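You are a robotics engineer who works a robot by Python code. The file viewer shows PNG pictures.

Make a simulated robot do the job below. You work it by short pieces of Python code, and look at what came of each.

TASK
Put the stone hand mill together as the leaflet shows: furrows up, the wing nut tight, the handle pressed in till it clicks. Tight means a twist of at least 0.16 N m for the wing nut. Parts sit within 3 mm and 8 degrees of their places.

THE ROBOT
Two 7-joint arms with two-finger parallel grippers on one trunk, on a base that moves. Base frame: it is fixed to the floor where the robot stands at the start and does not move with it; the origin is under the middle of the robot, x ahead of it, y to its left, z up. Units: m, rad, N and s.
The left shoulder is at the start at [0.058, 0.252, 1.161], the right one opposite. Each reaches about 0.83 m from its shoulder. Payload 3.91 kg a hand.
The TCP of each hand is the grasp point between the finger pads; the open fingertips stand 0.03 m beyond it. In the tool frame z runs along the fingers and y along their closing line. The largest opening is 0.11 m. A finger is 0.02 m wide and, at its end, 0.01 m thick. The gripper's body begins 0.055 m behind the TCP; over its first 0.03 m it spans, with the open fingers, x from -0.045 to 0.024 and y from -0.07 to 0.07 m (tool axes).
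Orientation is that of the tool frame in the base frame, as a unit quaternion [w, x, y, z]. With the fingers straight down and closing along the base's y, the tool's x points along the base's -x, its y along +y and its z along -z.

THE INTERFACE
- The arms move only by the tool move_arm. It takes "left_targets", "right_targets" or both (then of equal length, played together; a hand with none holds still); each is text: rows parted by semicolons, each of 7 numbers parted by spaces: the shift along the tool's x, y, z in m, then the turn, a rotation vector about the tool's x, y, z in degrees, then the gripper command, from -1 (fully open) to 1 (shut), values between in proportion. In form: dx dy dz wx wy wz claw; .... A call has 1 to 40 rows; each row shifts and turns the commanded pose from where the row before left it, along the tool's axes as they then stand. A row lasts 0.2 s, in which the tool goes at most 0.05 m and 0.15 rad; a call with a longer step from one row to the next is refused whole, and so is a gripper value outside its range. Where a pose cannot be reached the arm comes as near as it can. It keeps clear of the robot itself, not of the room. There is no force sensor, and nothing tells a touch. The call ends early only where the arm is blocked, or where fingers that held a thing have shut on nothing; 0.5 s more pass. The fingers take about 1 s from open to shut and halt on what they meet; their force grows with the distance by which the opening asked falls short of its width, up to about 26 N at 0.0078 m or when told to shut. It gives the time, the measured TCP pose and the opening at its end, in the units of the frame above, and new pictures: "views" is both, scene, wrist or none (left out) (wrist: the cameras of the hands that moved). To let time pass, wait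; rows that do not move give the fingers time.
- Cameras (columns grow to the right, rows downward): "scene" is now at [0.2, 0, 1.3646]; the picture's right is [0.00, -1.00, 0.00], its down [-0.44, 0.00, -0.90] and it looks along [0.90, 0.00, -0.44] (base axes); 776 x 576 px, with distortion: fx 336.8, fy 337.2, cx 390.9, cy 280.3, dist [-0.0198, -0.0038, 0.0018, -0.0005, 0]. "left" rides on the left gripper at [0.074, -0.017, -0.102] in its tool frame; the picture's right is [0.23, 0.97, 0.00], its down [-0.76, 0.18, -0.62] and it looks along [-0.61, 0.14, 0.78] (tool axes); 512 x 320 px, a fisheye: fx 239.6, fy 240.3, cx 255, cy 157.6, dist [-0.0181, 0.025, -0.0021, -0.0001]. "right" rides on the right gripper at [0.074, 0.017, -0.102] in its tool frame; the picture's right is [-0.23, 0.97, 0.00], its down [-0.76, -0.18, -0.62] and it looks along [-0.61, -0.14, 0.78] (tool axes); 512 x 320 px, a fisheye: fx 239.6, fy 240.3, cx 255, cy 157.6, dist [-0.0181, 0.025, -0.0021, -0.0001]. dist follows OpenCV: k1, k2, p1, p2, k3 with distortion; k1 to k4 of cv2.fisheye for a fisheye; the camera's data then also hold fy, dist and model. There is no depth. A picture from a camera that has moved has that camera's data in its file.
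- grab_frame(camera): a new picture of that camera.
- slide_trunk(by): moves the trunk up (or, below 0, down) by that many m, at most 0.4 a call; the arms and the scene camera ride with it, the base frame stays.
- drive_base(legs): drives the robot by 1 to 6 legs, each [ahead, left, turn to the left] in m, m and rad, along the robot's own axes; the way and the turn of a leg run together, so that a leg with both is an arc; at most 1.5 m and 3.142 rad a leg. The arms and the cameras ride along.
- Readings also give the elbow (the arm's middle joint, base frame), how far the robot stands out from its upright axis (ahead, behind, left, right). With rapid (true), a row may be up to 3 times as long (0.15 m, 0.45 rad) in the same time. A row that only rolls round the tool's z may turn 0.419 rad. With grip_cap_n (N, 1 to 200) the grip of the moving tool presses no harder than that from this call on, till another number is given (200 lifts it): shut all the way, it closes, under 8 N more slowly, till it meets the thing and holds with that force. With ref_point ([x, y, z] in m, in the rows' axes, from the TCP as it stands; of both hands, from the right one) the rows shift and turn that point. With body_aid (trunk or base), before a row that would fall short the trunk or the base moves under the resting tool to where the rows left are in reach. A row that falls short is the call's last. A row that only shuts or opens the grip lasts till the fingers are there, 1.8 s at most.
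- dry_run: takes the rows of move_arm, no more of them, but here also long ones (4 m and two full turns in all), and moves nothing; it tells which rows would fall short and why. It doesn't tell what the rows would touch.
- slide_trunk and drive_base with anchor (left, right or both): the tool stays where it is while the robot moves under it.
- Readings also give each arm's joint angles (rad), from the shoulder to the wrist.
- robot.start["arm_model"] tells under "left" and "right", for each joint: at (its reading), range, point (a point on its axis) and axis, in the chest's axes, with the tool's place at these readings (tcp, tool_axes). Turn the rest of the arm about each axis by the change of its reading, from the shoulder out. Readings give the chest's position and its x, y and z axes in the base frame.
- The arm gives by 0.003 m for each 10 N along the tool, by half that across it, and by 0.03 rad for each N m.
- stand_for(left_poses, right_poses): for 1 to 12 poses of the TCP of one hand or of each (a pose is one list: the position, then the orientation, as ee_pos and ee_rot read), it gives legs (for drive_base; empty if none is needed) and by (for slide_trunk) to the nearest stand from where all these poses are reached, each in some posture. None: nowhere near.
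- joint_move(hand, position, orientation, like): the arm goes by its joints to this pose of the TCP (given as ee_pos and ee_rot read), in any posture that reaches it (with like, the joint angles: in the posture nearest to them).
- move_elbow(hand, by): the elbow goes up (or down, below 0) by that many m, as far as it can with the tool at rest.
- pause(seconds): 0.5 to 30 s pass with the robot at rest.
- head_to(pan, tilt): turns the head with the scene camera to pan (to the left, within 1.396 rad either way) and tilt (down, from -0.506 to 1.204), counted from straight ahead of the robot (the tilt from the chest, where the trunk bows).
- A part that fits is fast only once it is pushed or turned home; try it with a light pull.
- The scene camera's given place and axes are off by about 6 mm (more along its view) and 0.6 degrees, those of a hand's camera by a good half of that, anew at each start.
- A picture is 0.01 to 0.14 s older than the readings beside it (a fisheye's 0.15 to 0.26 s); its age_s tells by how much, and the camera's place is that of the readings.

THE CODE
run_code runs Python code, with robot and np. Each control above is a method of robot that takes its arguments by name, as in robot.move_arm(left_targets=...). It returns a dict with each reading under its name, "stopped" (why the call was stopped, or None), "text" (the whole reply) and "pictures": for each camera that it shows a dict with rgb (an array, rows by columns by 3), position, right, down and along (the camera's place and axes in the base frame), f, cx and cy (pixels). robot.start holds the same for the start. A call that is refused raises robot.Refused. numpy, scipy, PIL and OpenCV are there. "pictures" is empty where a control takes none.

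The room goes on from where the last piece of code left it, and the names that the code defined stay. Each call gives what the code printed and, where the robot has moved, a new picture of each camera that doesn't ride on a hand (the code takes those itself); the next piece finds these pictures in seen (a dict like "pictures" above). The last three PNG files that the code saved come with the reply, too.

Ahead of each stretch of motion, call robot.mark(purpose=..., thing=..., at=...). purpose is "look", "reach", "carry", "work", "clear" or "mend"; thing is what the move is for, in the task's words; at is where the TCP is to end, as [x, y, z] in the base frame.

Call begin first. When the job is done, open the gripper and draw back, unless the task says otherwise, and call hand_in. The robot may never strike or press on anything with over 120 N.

Request:
begin()

```text
The code runs in /workdir/runs/start0.
time: 0.0
left_ee_pos: [0.2638, 0.1403, 1.2072]
left_ee_rot: [0.0, 0.0, 1.0, 0.0]
left_gripper_width: 0.1099
left_joint angles: [2.234, 0.522, -0.892, 2.239, -0.855, 2.011, -1.185]
left_elbow: [0.3442, 0.3985, 1.2507]
right_ee_pos: [0.3961, -0.1749, 1.2119]
right_ee_rot: [0.0, 0.001, 1.0, 0.001]
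right_gripper_width: 0.1102
right_joint angles: [2.318, 0.67, -1.192, 1.899, -1.107, 2.011, -1.758]
right_elbow: [0.3185, -0.4371, 1.2585]
trunk travel left (down, up): [-0.422, 0.092]
robot x, y, heading: [0.0017, -0.0031, 0.002]
stands out: [0.441, 0.281, 0.474, 0.509]
chest position: [0.04, 0.0003, 1.17]
chest axes: [[0.9106, 0.0, -0.4134], [0.0, 1.0, 0.0], [0.4134, 0.0, 0.9106]]
head pan, tilt: [0.0, 0.459]
at 0 s; pictures: scene
```

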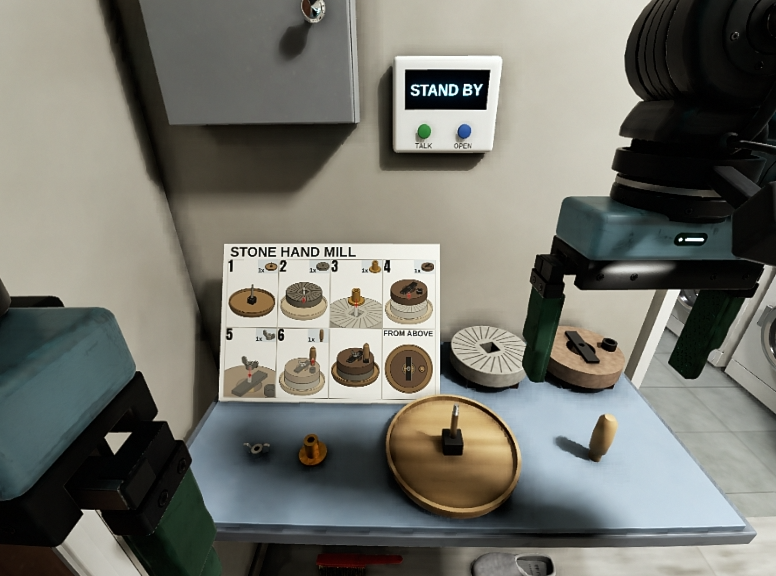

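```python
from PIL import Image
import cv2, json
print(robot.start.keys())
p=robot.start['pictures']['scene']
print({k:v for k,v in p.items() if k!='rgb'})
print(robot.start['arm_model'])
im=Image.fromarray(p['rgb']); im.save('s0.png')
im.crop((210,235,450,410)).resize((1440,1050),Image.LANCZOS).save('leaf.png')
im.crop((430,300,650,480)).resize((1320,1080),Image.LANCZOS).save('r.png')
im.crop((220,380,540,530)).resize((1600,750),Image.LANCZOS).save('l.png')
```

```text
dict_keys(['stopped', 'text', 'time', 'left_ee_pos', 'left_ee_rot', 'left_gripper_width', 'left_joint angles', 'left_elbow', 'right_ee_pos', 'right_ee_rot', 'right_gripper_width', 'right_joint angles', 'right_elbow', 'trunk travel left (down, up)', 'robot x, y, heading', 'stands out', 'chest position', 'chest axes', 'head pan, tilt', 'pictures', 'arm_model'])
{'position': array([0.2   , 0.    , 1.3646]), 'right': array([ 0., -1.,  0.]), 'down': array([-0.443 ,  0.    , -0.8965]), 'along': array([ 0.8965,  0.    , -0.443 ]), 'f': 336.8, 'cx': 390.9, 'cy': 280.3, 'fy': 337.2, 'dist': array([-0.0198, -0.0038,  0.0018, -0.0005,  0.    ]), 'model': 'radial', 'age_s': 0.086}
{'left': {'at': [2.23332, 0.52255, -0.89134, 2.23908, -0.85504, 2.00992, -1.18473], 'range': [[-1.15192, 2.96706], [-0.40143, 2.56563], [-2.56563, 2.56563], [0.03491, 2.51327], [-2.86234, 2.86234], [-2.00713, 2.00713], [-3.00197, 3.00197]], 'point': [[0.02, 0.182, 0.0], [0.02, 0.252, 0.0], [0.0882, 0.3018, 0.0532], [0.245, 0.3979, 0.1994], [0.2117, 0.3147, 0.2498], [0.1101, 0.1396, 0.3012], [0.1329, 0.1396, 0.2511]], 'axis': [[0.0, -1.0, 0.0], [-0.6151, 0.0, 0.7884], [-0.6832, -0.4991, -0.533], [0.7258, -0.5445, -0.4204], [0.4865, 0.8383, -0.2461], [0.8433, -0.3769, 0.3831], [-0.4136, 0.0001, 0.9105]], 'slides': [False, False, False, False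, False, False, False], 'tcp': [0.1887, 0.1395, 0.1282], 'tool_axes': [[-0.9105, 0.0003, -0.4136], [0.0003, 1.0, 0.0001], [0.4136, -0.0001, -0.9105]]}, 'right': {'at': [2.31762, 0.66968, -1.19206, 1.89805, -1.10689, 2.00992, -1.75824], 'range': [[-1.15192, 2.96706], [-0.40143, 2.56563], [-2.56563, 2.56563], [0.03491, 2.51327], [-2.86234, 2.86234], [-2.00713, 2.00713], [-3.00197, 3.00197]], 'point': [[0.02, -0.182, 0.0], [0.02, -0.252, 0.0], [0.0774, -0.314, 0.0532], [0.2166, -0.4367, 0.1972], [0.2325, -0.3599, 0.2636], [0.2279, -0.1741, 0.359], [0.2506, -0.1741, 0.3089]], 'axis': [[0.0, -1.0, 0.0], [0.6794, 0.0, -0.7338], [0.5753, -0.6207, 0.5326], [-0.7996, -0.2899, 0.5259], [-0.022, 0.8894, 0.4567], [-0.8945, 0.1865, -0.4064], [0.4136, -0.0003, -0.9105]], 'slides': [False, False, False, False, False, False, False], 'tcp': [0.3064, -0.1742, 0.186], 'tool_axes': [[-0.9105, 0.0001, -0.4136], [0.0002, 1.0, -0.0003], [0.4136, -0.0003, -0.9105]]}}
at 0 s; pictures: leaf.png, r.png, l.png
```

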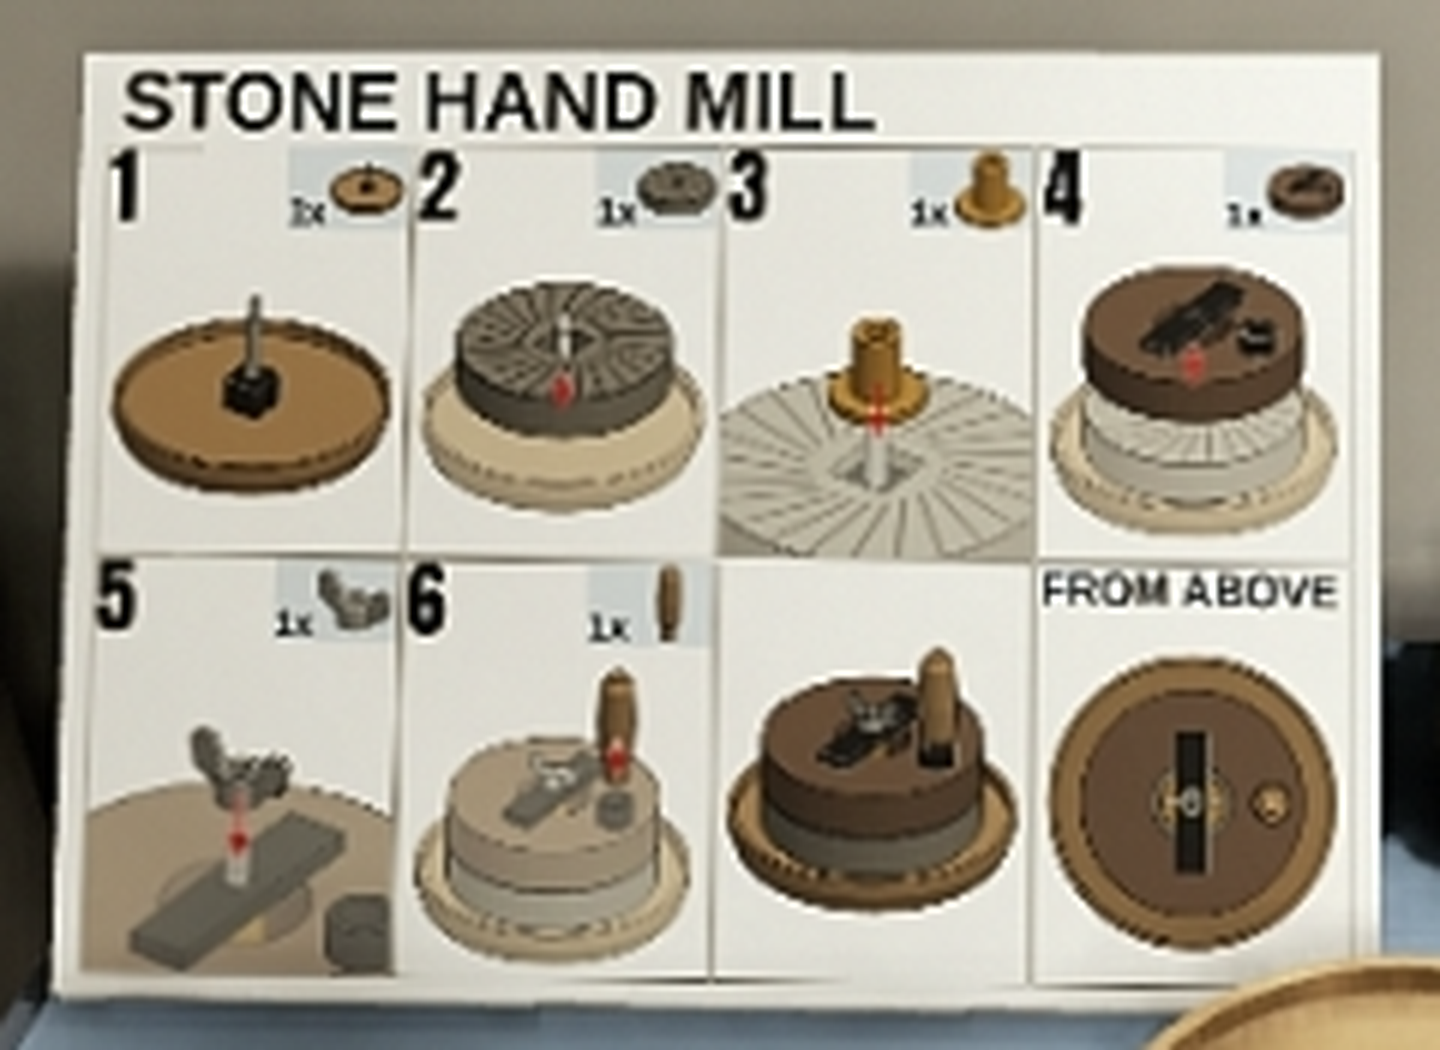

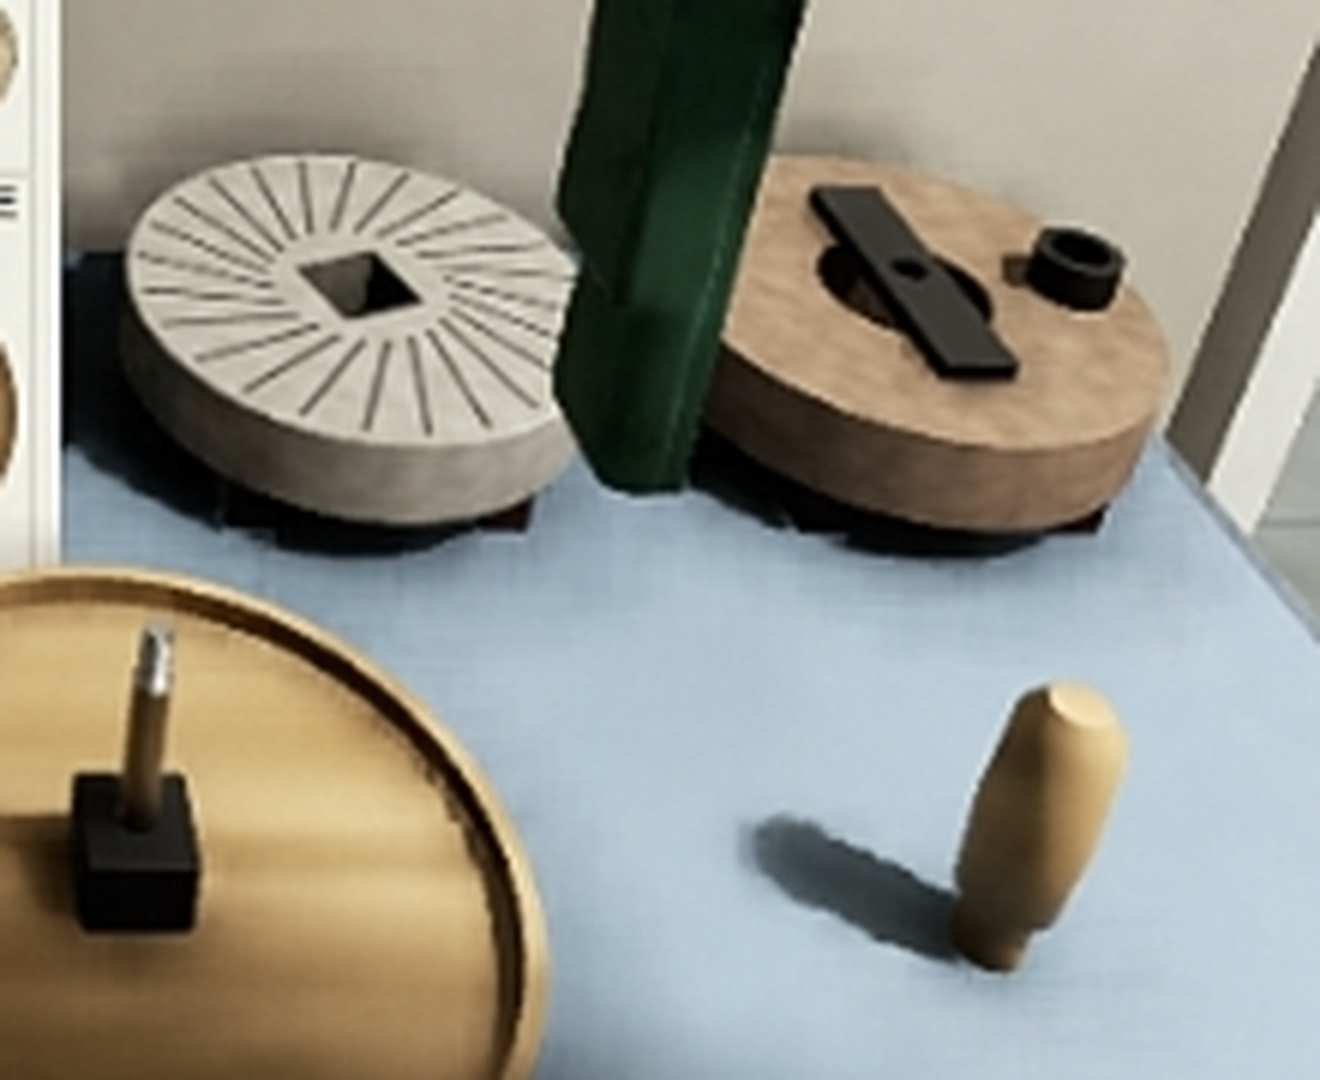

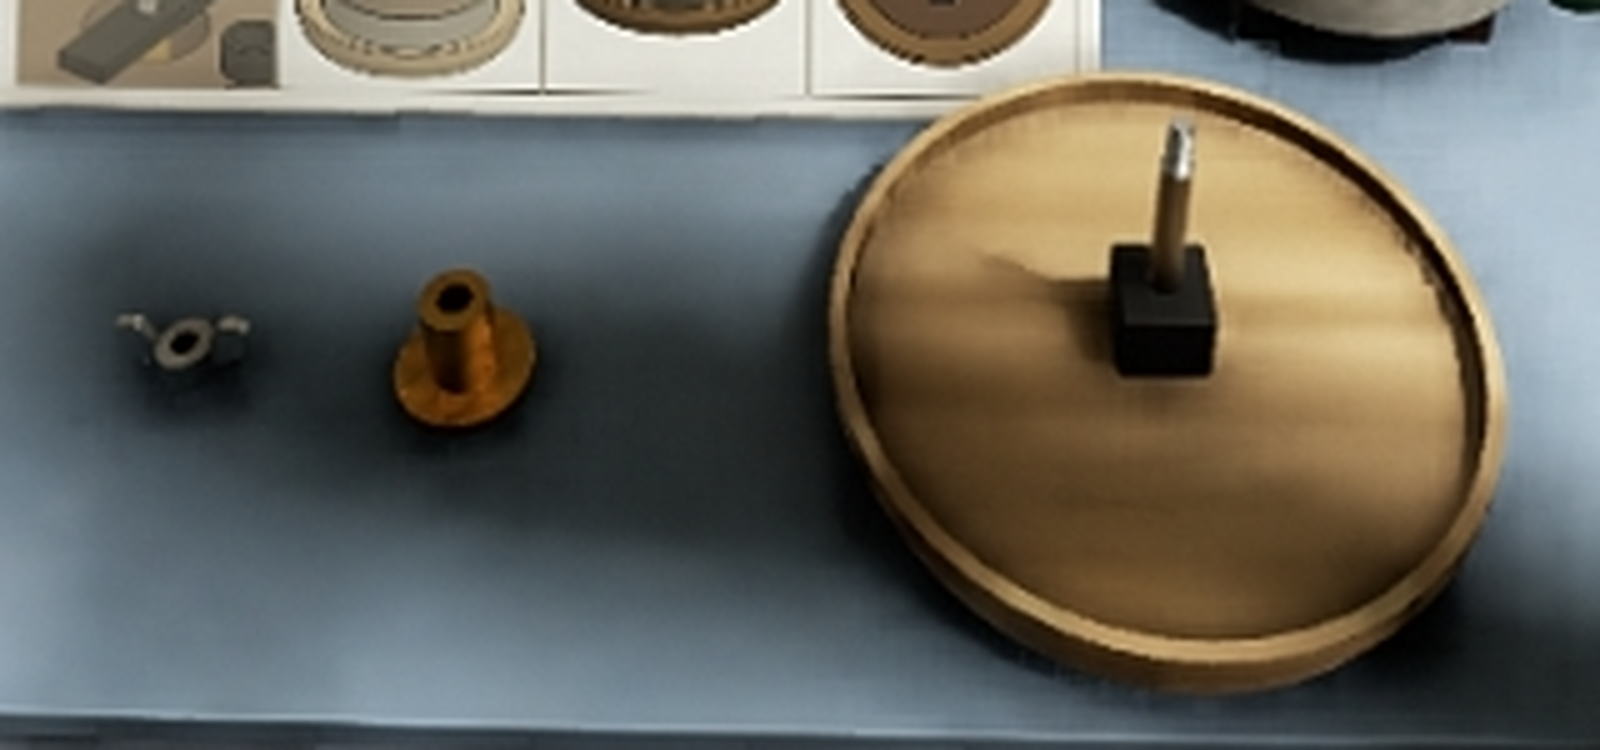

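```python
from scipy.spatial.transform import Rotation as Rot
from scipy.optimize import least_squares
PICS={}
PICS['s0']=robot.start['pictures']['scene']
def grab(cam,name,scale=2):
    r=robot.grab_frame(camera=cam)
    p=r['pictures'][cam]; PICS[name]=p
    im=Image.fromarray(p['rgb']); im.resize((im.width*scale,im.height*scale),Image.LANCZOS).save(name+'.png')
    return r
r=grab('left','l0'); print(r['text'])
r=grab('right','r0'); print(r['text'])
print({k:v for k,v in PICS['r0'].items() if k!='rgb'})
```

```text
taken
taken
{'position': array([ 0.3218, -0.1553,  1.3139]), 'right': array([0.2273, 0.9738, 0.0012]), 'down': array([ 0.7617, -0.1785,  0.6229]), 'along': array([ 0.6069, -0.1407, -0.7823]), 'f': 239.6, 'cx': 255.0, 'cy': 157.6, 'fy': 240.3, 'dist': array([-0.0181,  0.025 , -0.0021, -0.0001]), 'model': 'fisheye', 'age_s': 0.213}
at 0 s; pictures: l0.png, r0.png
```

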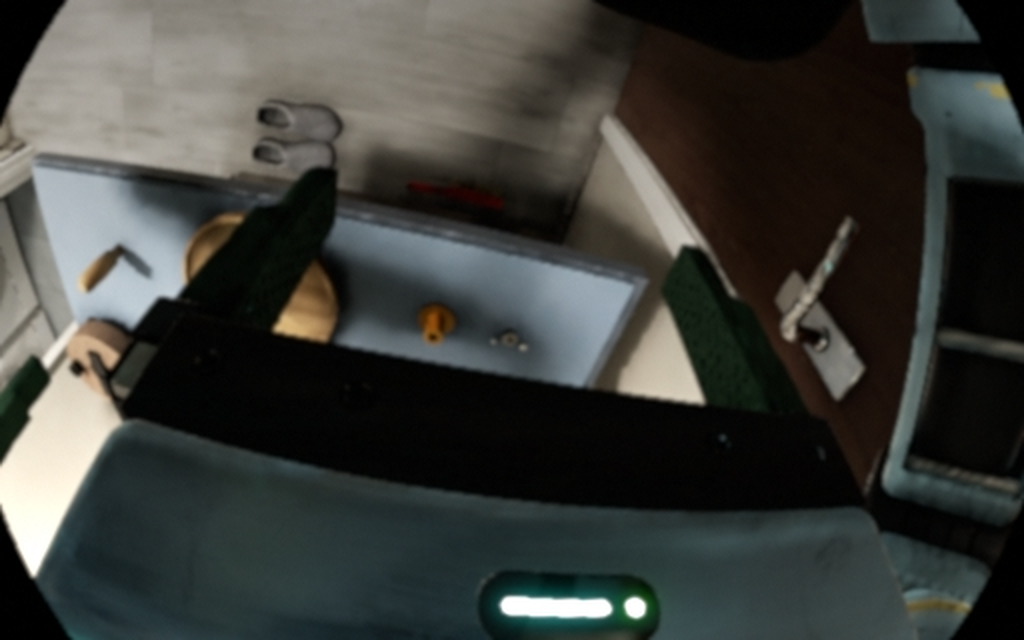

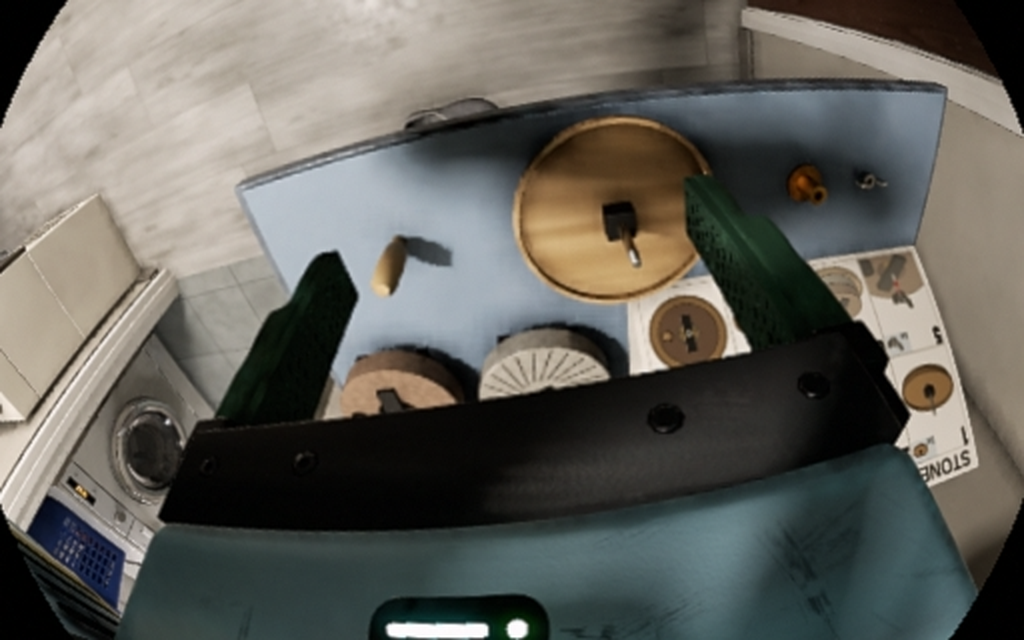

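```python
def ray(p,u,v):
    K=np.array([[p['f'],0,p['cx']],[0,p['fy'],p['cy']],[0,0,1]])
    pt=np.array([[[u,v]]],float)
    if p['model']=='fisheye':
        x=(u-p['cx'])/p['f'];y=(v-p['cy'])/p['fy'];td=np.hypot(x,y);t=td;k=p['dist']
        for _ in range(20):
            t=t-(t*(1+k[0]*t**2+k[1]*t**4+k[2]*t**6+k[3]*t**8)-td)/(1+3*k[0]*t**2+5*k[1]*t**4+7*k[2]*t**6+9*k[3]*t**8)
        s=np.sin(t)/max(td,1e-9); c=np.array([x*s,y*s,np.cos(t)])
    else:
        q=cv2.undistortPoints(pt,K,np.array(p['dist']))[0,0]; c=np.array([q[0],q[1],1])
    d=c[0]*np.array(p['right'])+c[1]*np.array(p['down'])+c[2]*np.array(p['along'])
    return np.array(p['position']),d/np.linalg.norm(d)
def proj(p,X):
    X=np.atleast_2d(X)-p['position']
    x=X@p['right'];y=X@p['down'];z=X@p['along'];k=p['dist']
    if p['model']=='fisheye':
        r=np.hypot(x,y);t=np.arctan2(r,z);td=t*(1+k[0]*t**2+k[1]*t**4+k[2]*t**6+k[3]*t**8)
        a=x/np.maximum(r,1e-12)*td;b=y/np.maximum(r,1e-12)*td
    else:
        x=x/z;y=y/z;r2=x*x+y*y;f=1+k[0]*r2+k[1]*r2**2+k[4]*r2**3
        a=x*f+2*k[2]*x*y+k[3]*(r2+2*x*x);b=y*f+k[2]*(r2+2*y*y)+2*k[3]*x*y
    return np.c_[a*p['f']+p['cx'],b*p['fy']+p['cy']]
def onz(p,u,v,z):
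    o,d=ray(p,u,v);return o+d*(z-o[2])/d[2]
def tri(obs):
    A=np.zeros((3,3));b=np.zeros(3)
    for n,u,v in obs:
        o,d=ray(PICS[n],u,v);M=np.eye(3)-np.outer(d,d);A+=M;b+=M@o
    X=np.linalg.solve(A,b)
    return X,[np.round(proj(PICS[n],X)[0]-[u,v],1) for n,u,v in obs]
def crop(name,box,s,out,grid=10,gamma=1.0,marks=None):
    p=PICS[name];a=p['rgb']
    if gamma!=1: a=(255*(a/255.)**gamma).astype(np.uint8)
    x0,y0,x1,y1=box
    im=np.array(Image.fromarray(a).crop(box).resize(((x1-x0)*s,(y1-y0)*s),Image.BICUBIC))
    if grid:
        for x in range((x0//grid+1)*grid,x1,grid):
            X=int((x-x0+.5)*s);cv2.line(im,(X,0),(X,10),(255,255,0),1);cv2.putText(im,str(x),(X-12,22),0,.4,(255,255,0),1)
            for y in range((y0//grid+1)*grid,y1,grid):
                Y=int((y-y0+.5)*s);cv2.circle(im,(X,Y),1,(255,0,255),-1)
        for y in range((y0//grid+1)*grid,y1,grid):
            Y=int((y-y0+.5)*s);cv2.line(im,(0,Y),(10,Y),(255,255,0),1);cv2.putText(im,str(y),(12,Y+4),0,.4,(255,255,0),1)
    if marks is not None:
        for X in marks:
            for u,v in proj(p,X):
                if abs(u)<3000 and abs(v)<3000: cv2.circle(im,(int(round((u-x0+.5)*s)),int(round((v-y0+.5)*s))),1,(0,255,0),-1)
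    Image.fromarray(im).save(out)
np.set_printoptions(precision=4,suppress=True,linewidth=150)
crop('r0',(160,40,340,210),7,'a.png')
crop('r0',(290,30,480,140),7,'b.png')
crop('s0',(380,310,640,530),5,'c.png',grid=20)
```

```text
at 0 s; pictures: a.png, b.png, c.png
```

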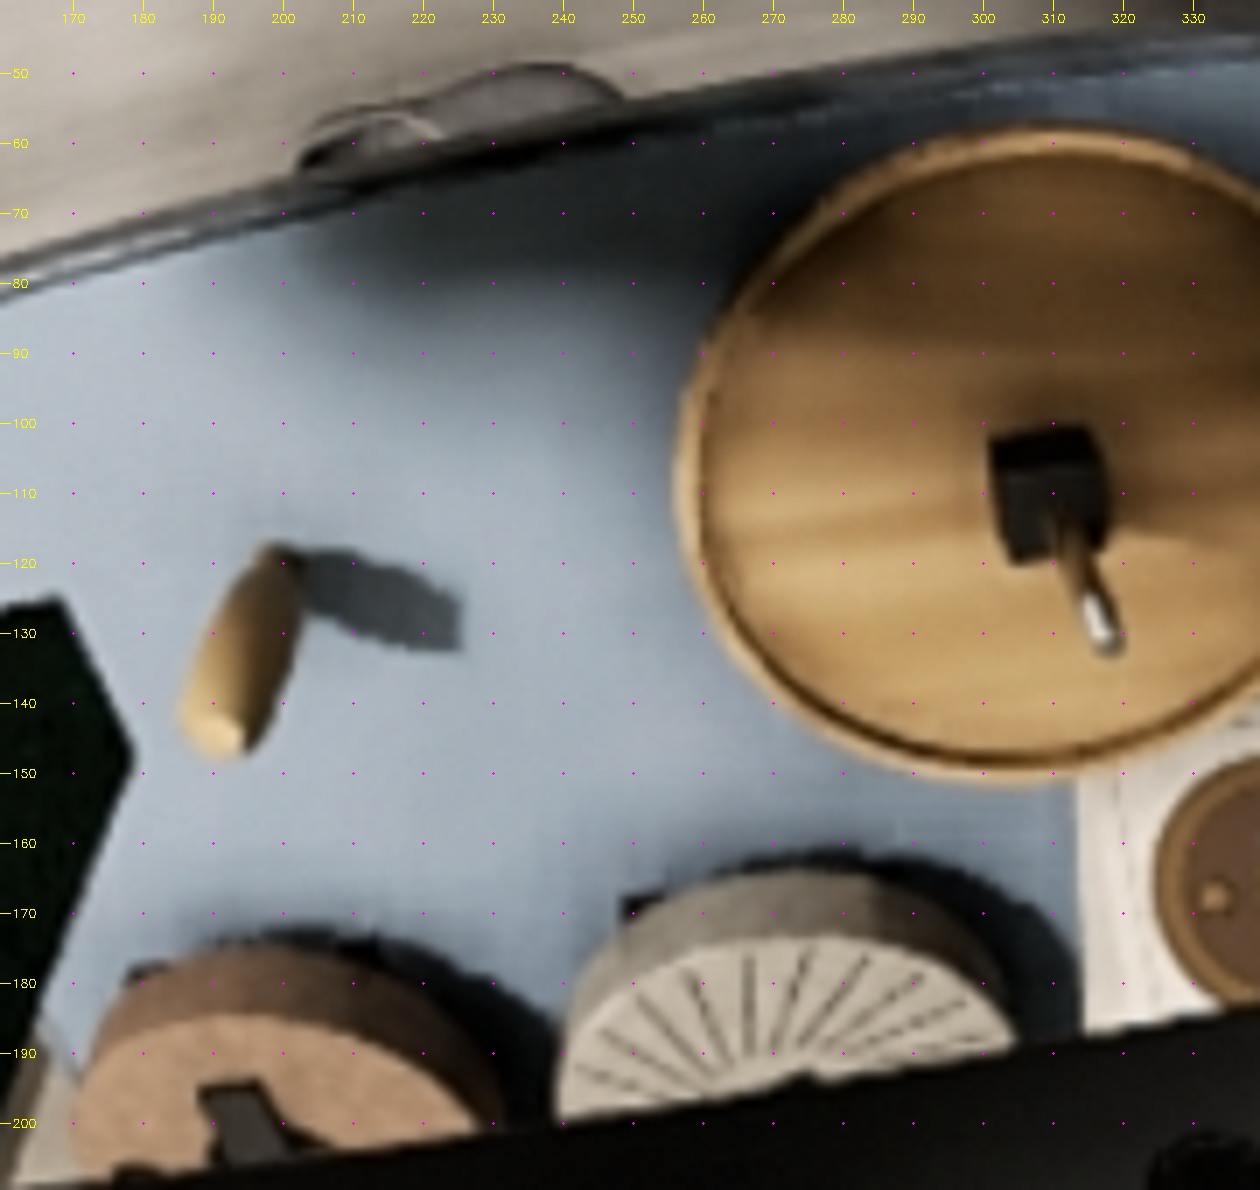

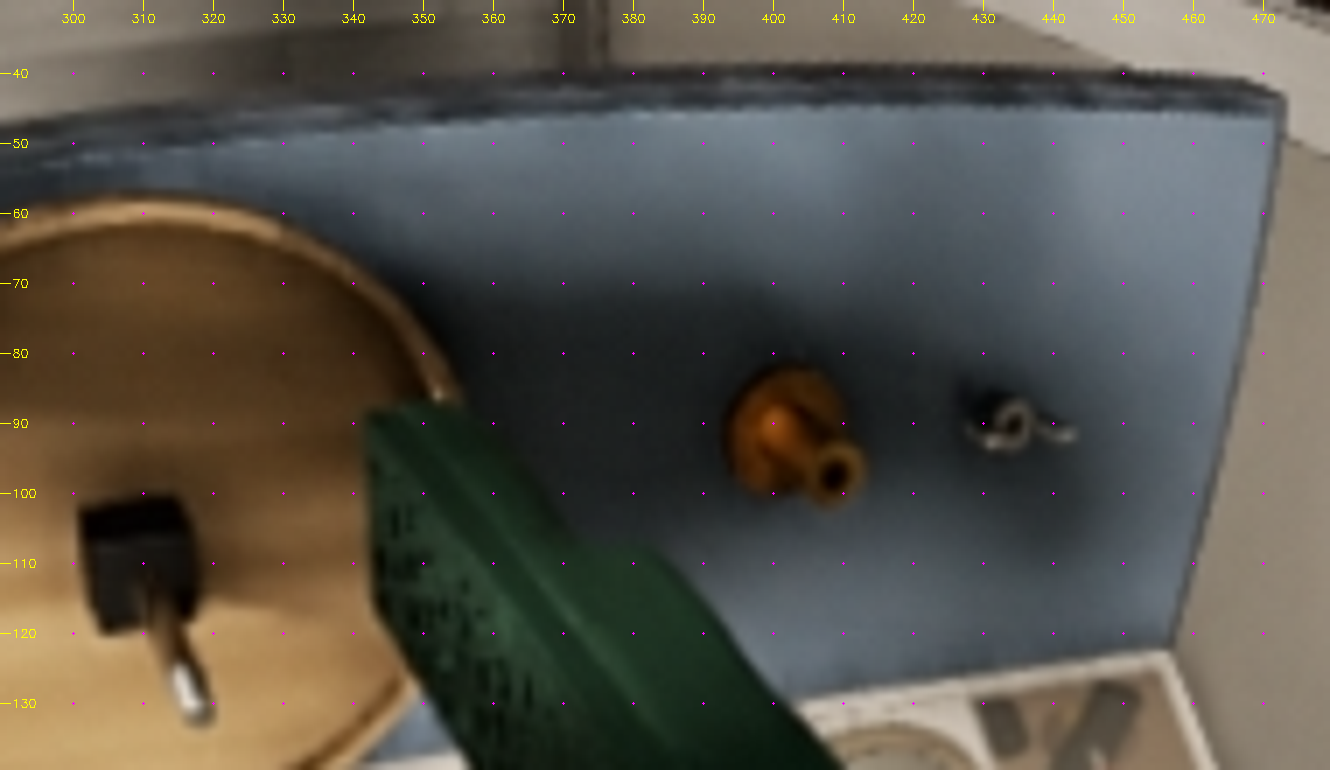

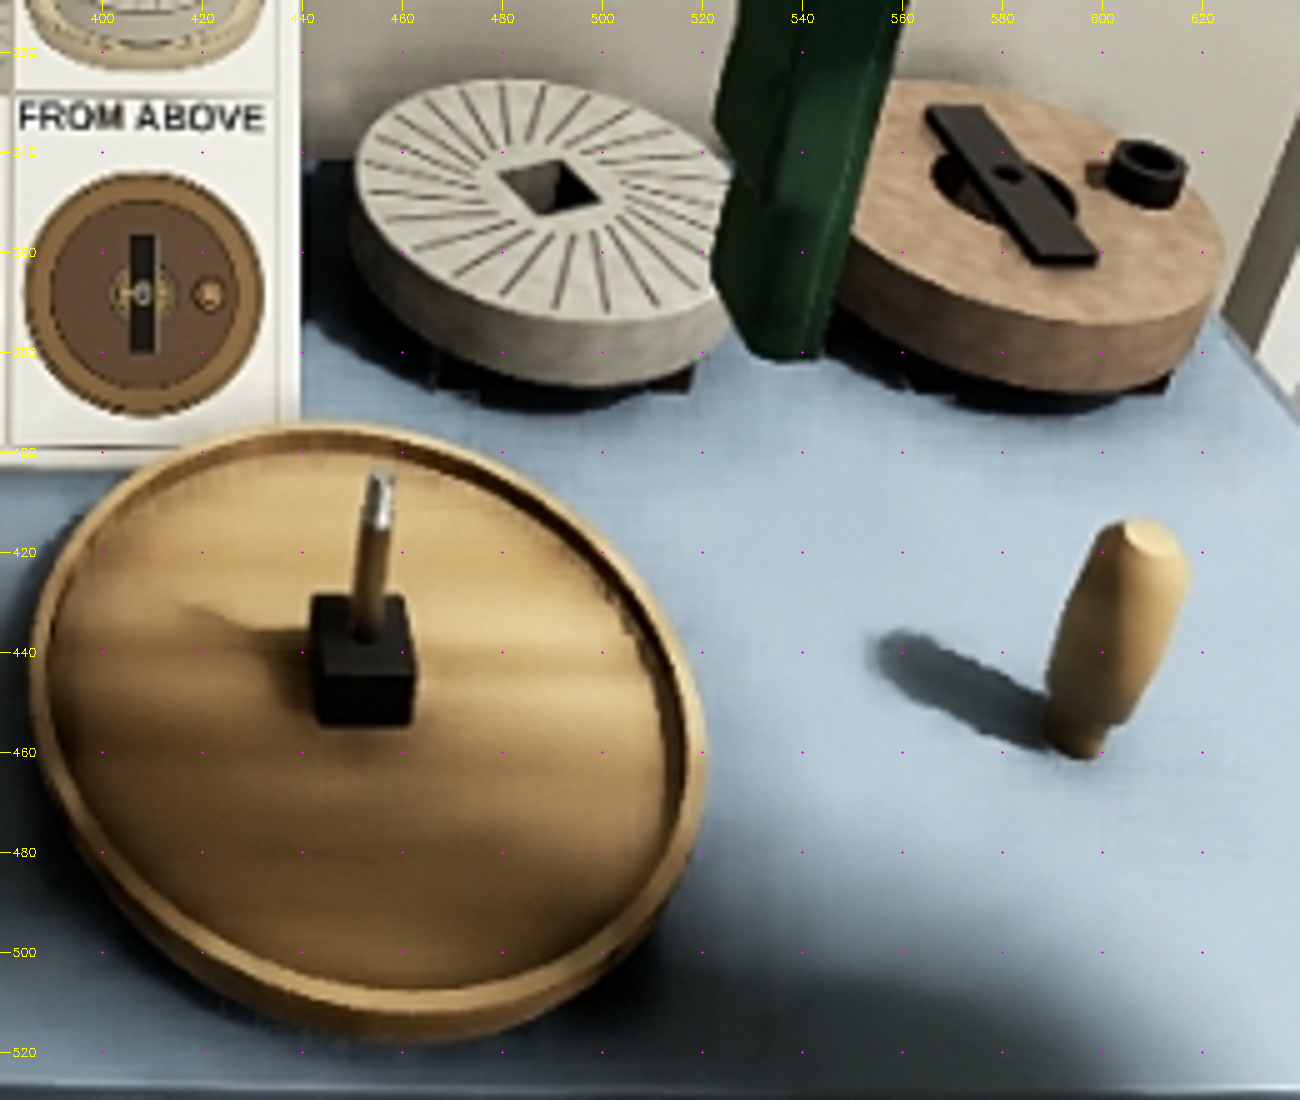

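```python
crop('s0',(230,415,350,480),10,'a.png')
crop('l0',(190,130,290,200),10,'b.png')
print('spindle top',tri([('s0',455.7,405.5),('r0',317.6,131)]))
print('handle top',tri([('s0',609.5,417),('r0',191,144.5)]))
print('boss near left bottom',tri([('s0',443,454.5),('r0',315,100.5)]))
print('boss near right bottom',tri([('s0',461.5,454.5),('r0',301,102.3)]))
print('bar near right',tri([('s0',598.8,361),('r0',188,195)]))
print('bar near left',tri([('s0',587,361),('r0',196.5,194.7)]))
print('batten',tri([('s0',517.5,388),('r0',248.5,168)]))
print('bush top',tri([('s0',310.5,439),('r0',408.6,97.4),('l0',216,167.5)]))
print('nut top',tri([('s0',256.3,448),('r0',434,90),('l0',255,169.5)]))
print('table corner R',tri([('s0',755,531),('r0',119,94),('l0',17,80)]))
```

```text
spindle top (array([ 0.5548, -0.0971,  0.9809]), [array([2. , 3.7]), array([2. , 2.7])])
handle top (array([ 0.53  , -0.3121,  0.9841]), [array([4.7, 3.4]), array([3.1, 2.2])])
boss near left bottom (array([ 0.5393, -0.0822,  0.8961]), [array([1.7, 2.9]), array([1.5, 1.8])])
boss near right bottom (array([ 0.5369, -0.1102,  0.8987]), [array([2. , 3.1]), array([1.7, 2. ])])
bar near right (array([ 0.6801, -0.3894,  0.9556]), [array([4.4, 3.6]), array([3. , 2.6])])
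bar near left (array([ 0.6933, -0.3761,  0.9449]), [array([3.7, 3.5]), array([2.6, 2.5])])
batten (array([ 0.6964, -0.2541,  0.8763]), [array([2.2, 3. ]), array([1.7, 2.1])])
bush top (array([0.5498, 0.1193, 0.914 ]), [array([2.4, 4.4]), array([ 0.5, -0.1]), array([0.9, 3. ])])
nut top (array([0.5534, 0.2088, 0.8904]), [array([2. , 3.3]), array([0.5, 0.2]), array([0.8, 2. ])])
table corner R (array([ 0.4268, -0.4882,  0.8683]), [array([ 3.6, 10.5]), array([0.5, 1.2]), array([-1. ,  3.2])])
at 0 s; pictures: a.png, b.png
```

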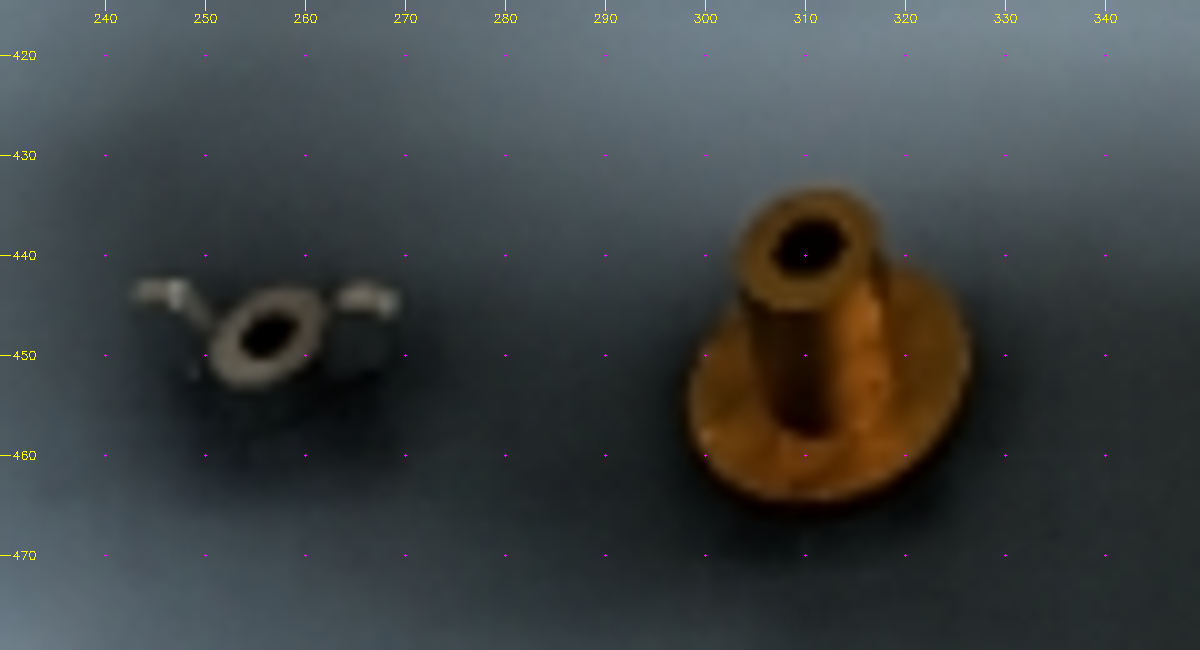

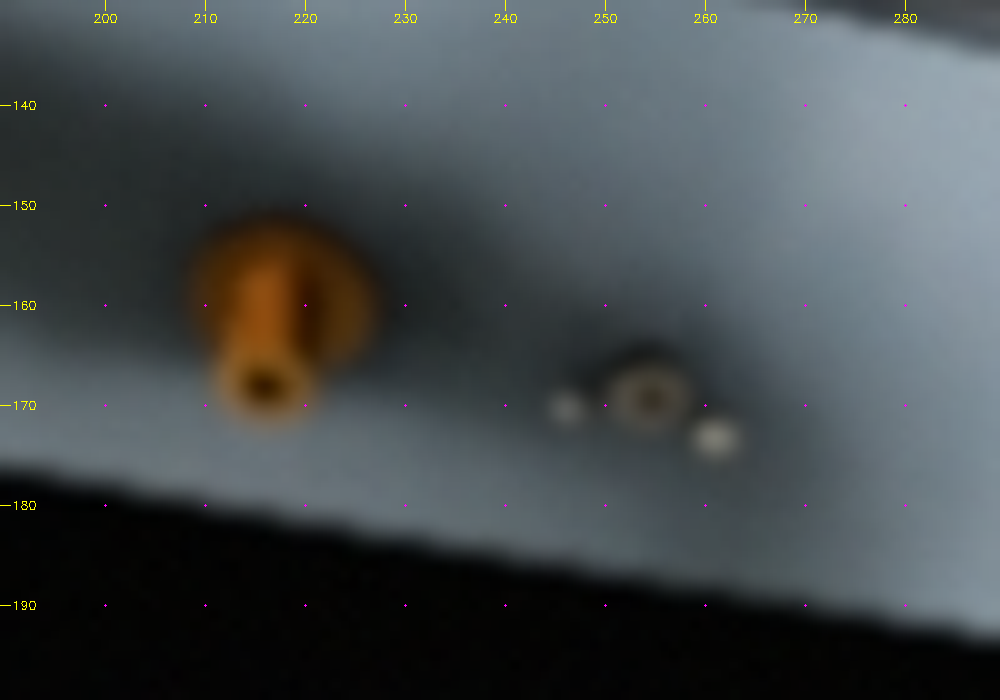

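```python
# average several still frames to cut the grain
def grabavg(cam,name,n=6):
    ps=[robot.grab_frame(camera=cam)['pictures'][cam] for _ in range(n)]
    p=dict(ps[-1]);p['rgb']=np.mean([q['rgb'].astype(float) for q in ps],0).round().astype(np.uint8);p['cam']=cam
    PICS[name]=p
    return np.abs(ps[0]['rgb'].astype(float)-ps[-1]['rgb']).mean()
print(grabavg('scene','s0'),grabavg('right','r0'),grabavg('left','l0'))
crop('s0',(440,315,540,400),13,'a.png',gamma=.7)
crop('s0',(535,315,635,400),13,'b.png',gamma=.7)
crop('r0',(165,150,320,215),9,'c.png',gamma=.7)
```

```text
0.7966736469072165 10.43363037109375 7.271722412109375
at 0 s; pictures: a.png, b.png, c.png
```

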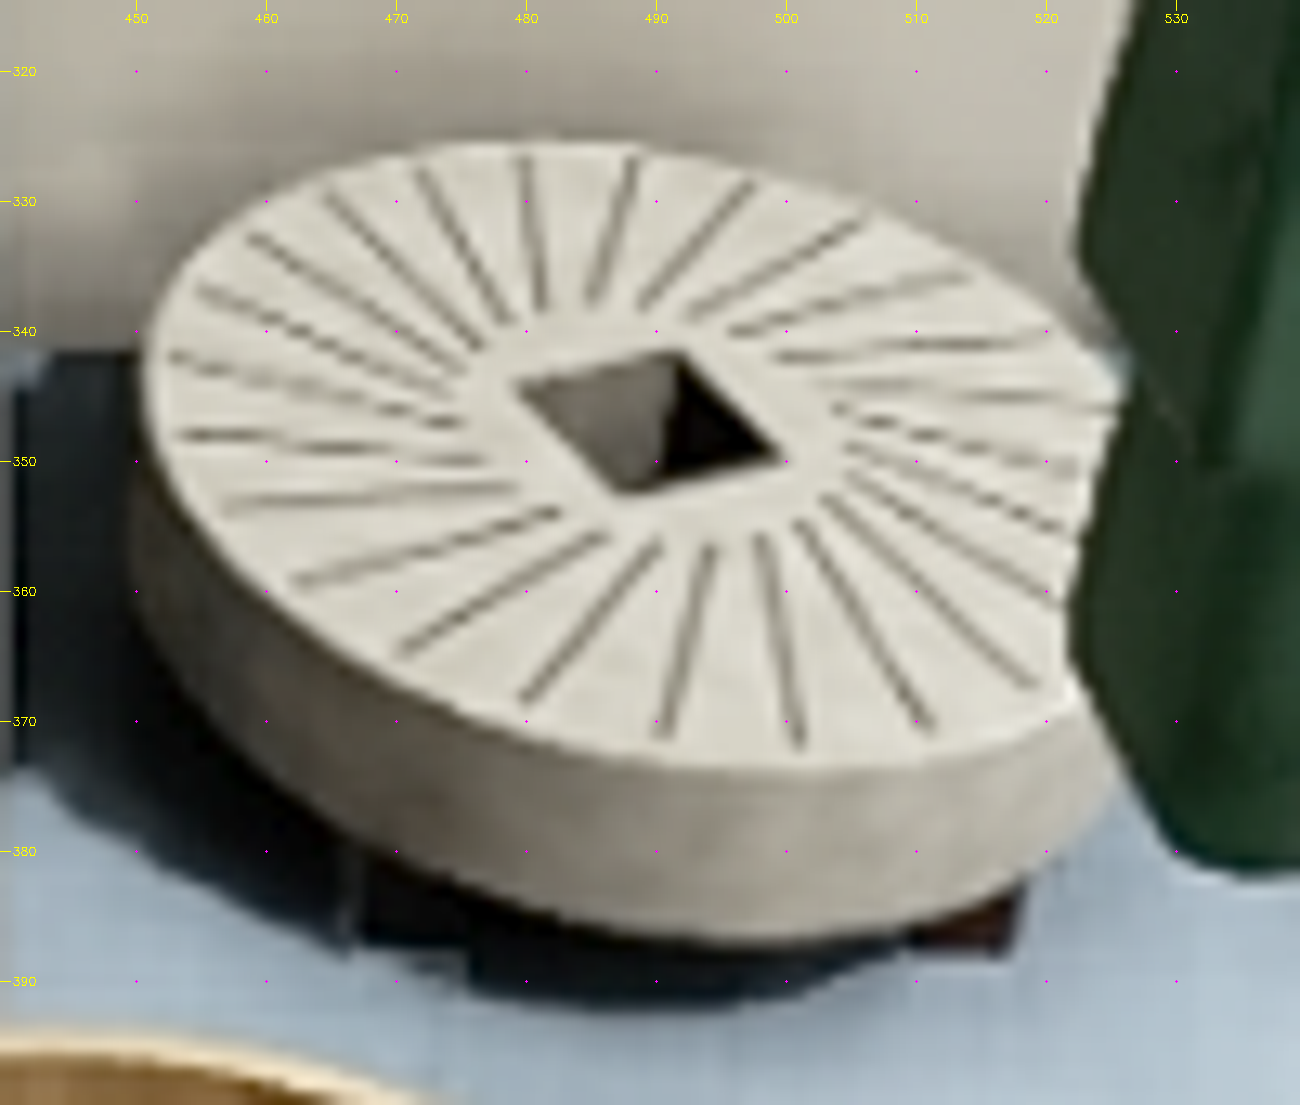

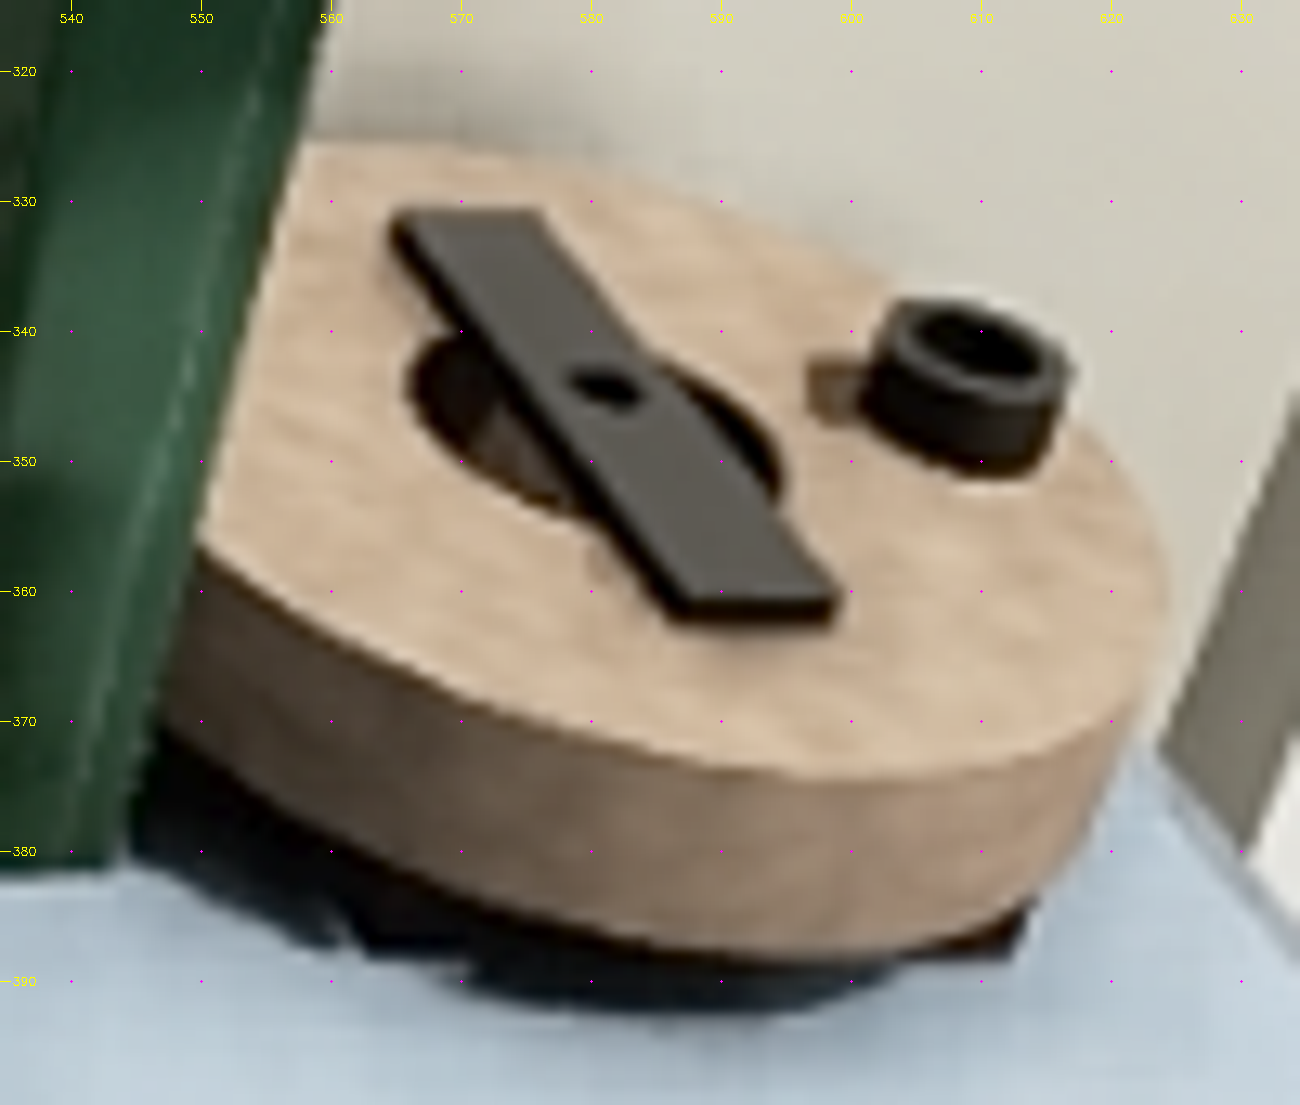

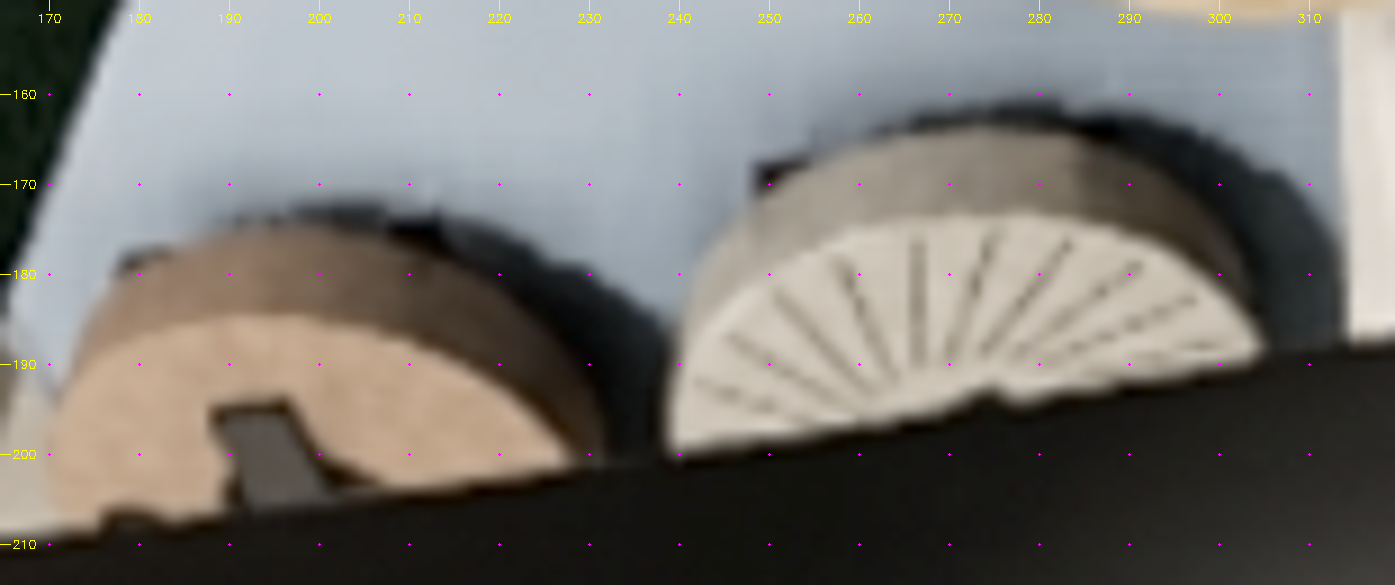

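```python
def px(box,s,X,Y): return (box[0]+X/s-.5, box[1]+Y/s-.5)
def circfit(P):
    P=np.array(P)[:,:2];A=np.c_[2*P,np.ones(len(P))];s=np.linalg.lstsq(A,(P**2).sum(1),rcond=None)[0]
    r=np.sqrt(s[2]+s[0]**2+s[1]**2);return s[:2],r,np.std(np.linalg.norm(P-s[:2],axis=1))
S=PICS['s0'];bA=(440,315);bB=(535,315)
topA=[px(bA,13,*q) for q in [(143,370),(200,245),(350,165),(540,141),(760,170),(950,245),(1090,340),(1050,715),(900,762),(700,768),(500,728),(300,625),(180,500)]]
botA=[px(bA,13,*q) for q in [(150,640),(250,770),(400,865),(600,928),(770,942),(950,915),(1080,830)]]
holeA=[px(bA,13,*q) for q in [(512,383),(678,347),(788,460),(620,497)]]
topB=[px(bB,13,*q) for q in [(310,141),(500,150),(700,200),(880,275),(1130,480),(1170,590),(1120,705),(950,770),(750,772),(550,730),(350,645),(210,550)]]
eyeB=[px(bB,13,*q) for q in [(405,385),(440,338),(680,368),(760,420),(785,480),(560,515),(450,460)]]
barB=[px(bB,13,*q) for q in [(397,210),(540,210),(843,594),(680,596)]]
for z in (0.91,0.92,0.93):
    print('z',z,circfit([onz(S,*q,z) for q in topA]),circfit([onz(S,*q,z) for q in topB]),circfit([onz(S,*q,z) for q in eyeB]))
    H=np.array([onz(S,*q,z) for q in holeA]);e=np.roll(H,-1,0)-H;print(H.mean(0),np.linalg.norm(e,axis=1),np.degrees(np.arctan2(e[:,1],e[:,0])))
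    H=np.array([onz(S,*q,z+.005) for q in barB]);e=np.roll(H,-1,0)-H;print(H.mean(0),np.linalg.norm(e,axis=1),np.degrees(np.arctan2(e[:,1],e[:,0])))
for z in (.88,.885,.89,.895):print(z,circfit([onz(S,*q,z) for q in botA]),onz(S,*botA[4],z))
print(onz(S,*px(bA,13,780,771),.92))
print('back edge',onz(S,445,341.5,.87),'batten',onz(S,517.3,387.7,.87),onz(S,467,387.4,.87),onz(S,612.5,388.3,.87),onz(S,562.5,388,.87))
print('table',onz(S,623,371,.87),onz(S,755,531,.87),onz(S,400,526,.87),onz(S,214,403,.87))
bC=(380,310)
tr=[px(bC,5,*q) for q in [(30,680),(80,530),(200,445),(330,420),(480,455),(620,560),(705,740),(670,890),(560,985),(430,1010),(250,965),(100,840)]]
for z in (.89,.9):print(circfit([onz(S,*q,z) for q in tr]))
boss=[px(bC,5,*q) for q in [(311,595),(403,595),(416,672),(318,672)]]
H=np.array([onz(S,*q,.915) for q in boss]);e=np.roll(H,-1,0)-H;print(H.mean(0),np.linalg.norm(e,axis=1),np.degrees(np.arctan2(e[:,1],e[:,0])))
print('leaflet',onz(S,219,401,.87),onz(S,440,402,.87))
```

```text
z 0.91 (array([ 0.792 , -0.2149]), np.float64(0.08453794593444647), np.float64(0.0005975227852059379)) (array([ 0.7909, -0.413 ]), np.float64(0.08543672018417951), np.float64(0.0005521974685289594)) (array([ 0.7903, -0.4137]), np.float64(0.029036423355350532), np.float64(0.0004398460825966704))
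[ 0.7931 -0.215   0.91  ] [0.0326 0.0325 0.0319 0.0323] [ -72.0624 -162.0682  107.4447   19.2029]
[ 0.794  -0.4165  0.915 ] [0.0259 0.1051 0.0263 0.1055] [-90.1782 178.1758  90.6316  -2.0442]
z 0.92 (array([ 0.779 , -0.2102]), np.float64(0.08267833427729097), np.float64(0.0005843788612022798)) (array([ 0.7779, -0.4039]), np.float64(0.08355733786600852), np.float64(0.0005400505818477077)) (array([ 0.7774, -0.4046]), np.float64(0.028397698688500297), np.float64(0.00043017062983387815))
[ 0.78   -0.2102  0.92  ] [0.0319 0.0318 0.0312 0.0316] [ -72.0624 -162.0682  107.4447   19.2029]
[ 0.7808 -0.4072  0.925 ] [0.0254 0.1028 0.0258 0.1031] [-90.1782 178.1758  90.6316  -2.0442]
z 0.93 (array([ 0.766 , -0.2054]), np.float64(0.08081872262013437), np.float64(0.0005712349371986276)) (array([ 0.7649, -0.3948]), np.float64(0.0816779555478372), np.float64(0.000527903695166478)) (array([ 0.7644, -0.3955]), np.float64(0.027758974021627726), np.float64(0.0004204951770711083))
[ 0.767  -0.2055  0.93  ] [0.0311 0.0311 0.0305 0.0308] [ -72.0624 -162.0682  107.4447   19.2029]
[ 0.7675 -0.398   0.935 ] [0.0248 0.1004 0.0252 0.1008] [-90.1782 178.1758  90.6316  -2.0442]
0.88 (array([ 0.7859, -0.2117]), np.float64(0.08251145504167011), np.float64(0.00028222555267611217)) [ 0.7038 -0.2141  0.88  ]
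0.885 (array([ 0.7799, -0.2095]), np.float64(0.081660119352012), np.float64(0.00027931360929318383)) [ 0.6986 -0.2119  0.885 ]
0.89 (array([ 0.7738, -0.2073]), np.float64(0.0808087836623491), np.float64(0.0002764016659102653)) [ 0.6934 -0.2097  0.89  ]
0.895 (array([ 0.7678, -0.2051]), np.float64(0.07995744797269184), np.float64(0.00027348972252728)) [ 0.6882 -0.2075  0.895 ]
[ 0.6969 -0.2078  0.92  ]
back edge [ 0.8664 -0.1313  0.87  ] batten [ 0.712  -0.2557  0.87  ] [ 0.7133 -0.1539  0.87  ] [ 0.7087 -0.4496  0.87  ] [ 0.7105 -0.3474  0.87  ]
table [ 0.7596 -0.503   0.87  ] [ 0.439  -0.4935  0.87  ] [ 0.4565 -0.0124  0.87  ] [0.6713 0.3392 0.87  ]
(array([ 0.57  , -0.0988]), np.float64(0.10581107618025416), np.float64(0.0010579865690495756))
(array([ 0.5622, -0.0967]), np.float64(0.10358159712040839), np.float64(0.0010356943952389971))
[ 0.5622 -0.0953  0.915 ] [0.0294 0.0282 0.0299 0.0282] [-90.22   177.6755  89.7522  -3.2813]
leaflet [0.6764 0.3319 0.87  ] [ 0.6749 -0.0942  0.87  ]
at 0 s; pictures: none, as the robot has not moved
```

```python
crop('s0',(505,240,765,395),5,'a.png',gamma=.5)
crop('r0',(330,75,460,190),9,'b.png',gamma=.5)
crop('r0',(90,115,200,225),9,'c.png',gamma=.45)
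```

```text
at 0 s; pictures: a.png, b.png, c.png
```

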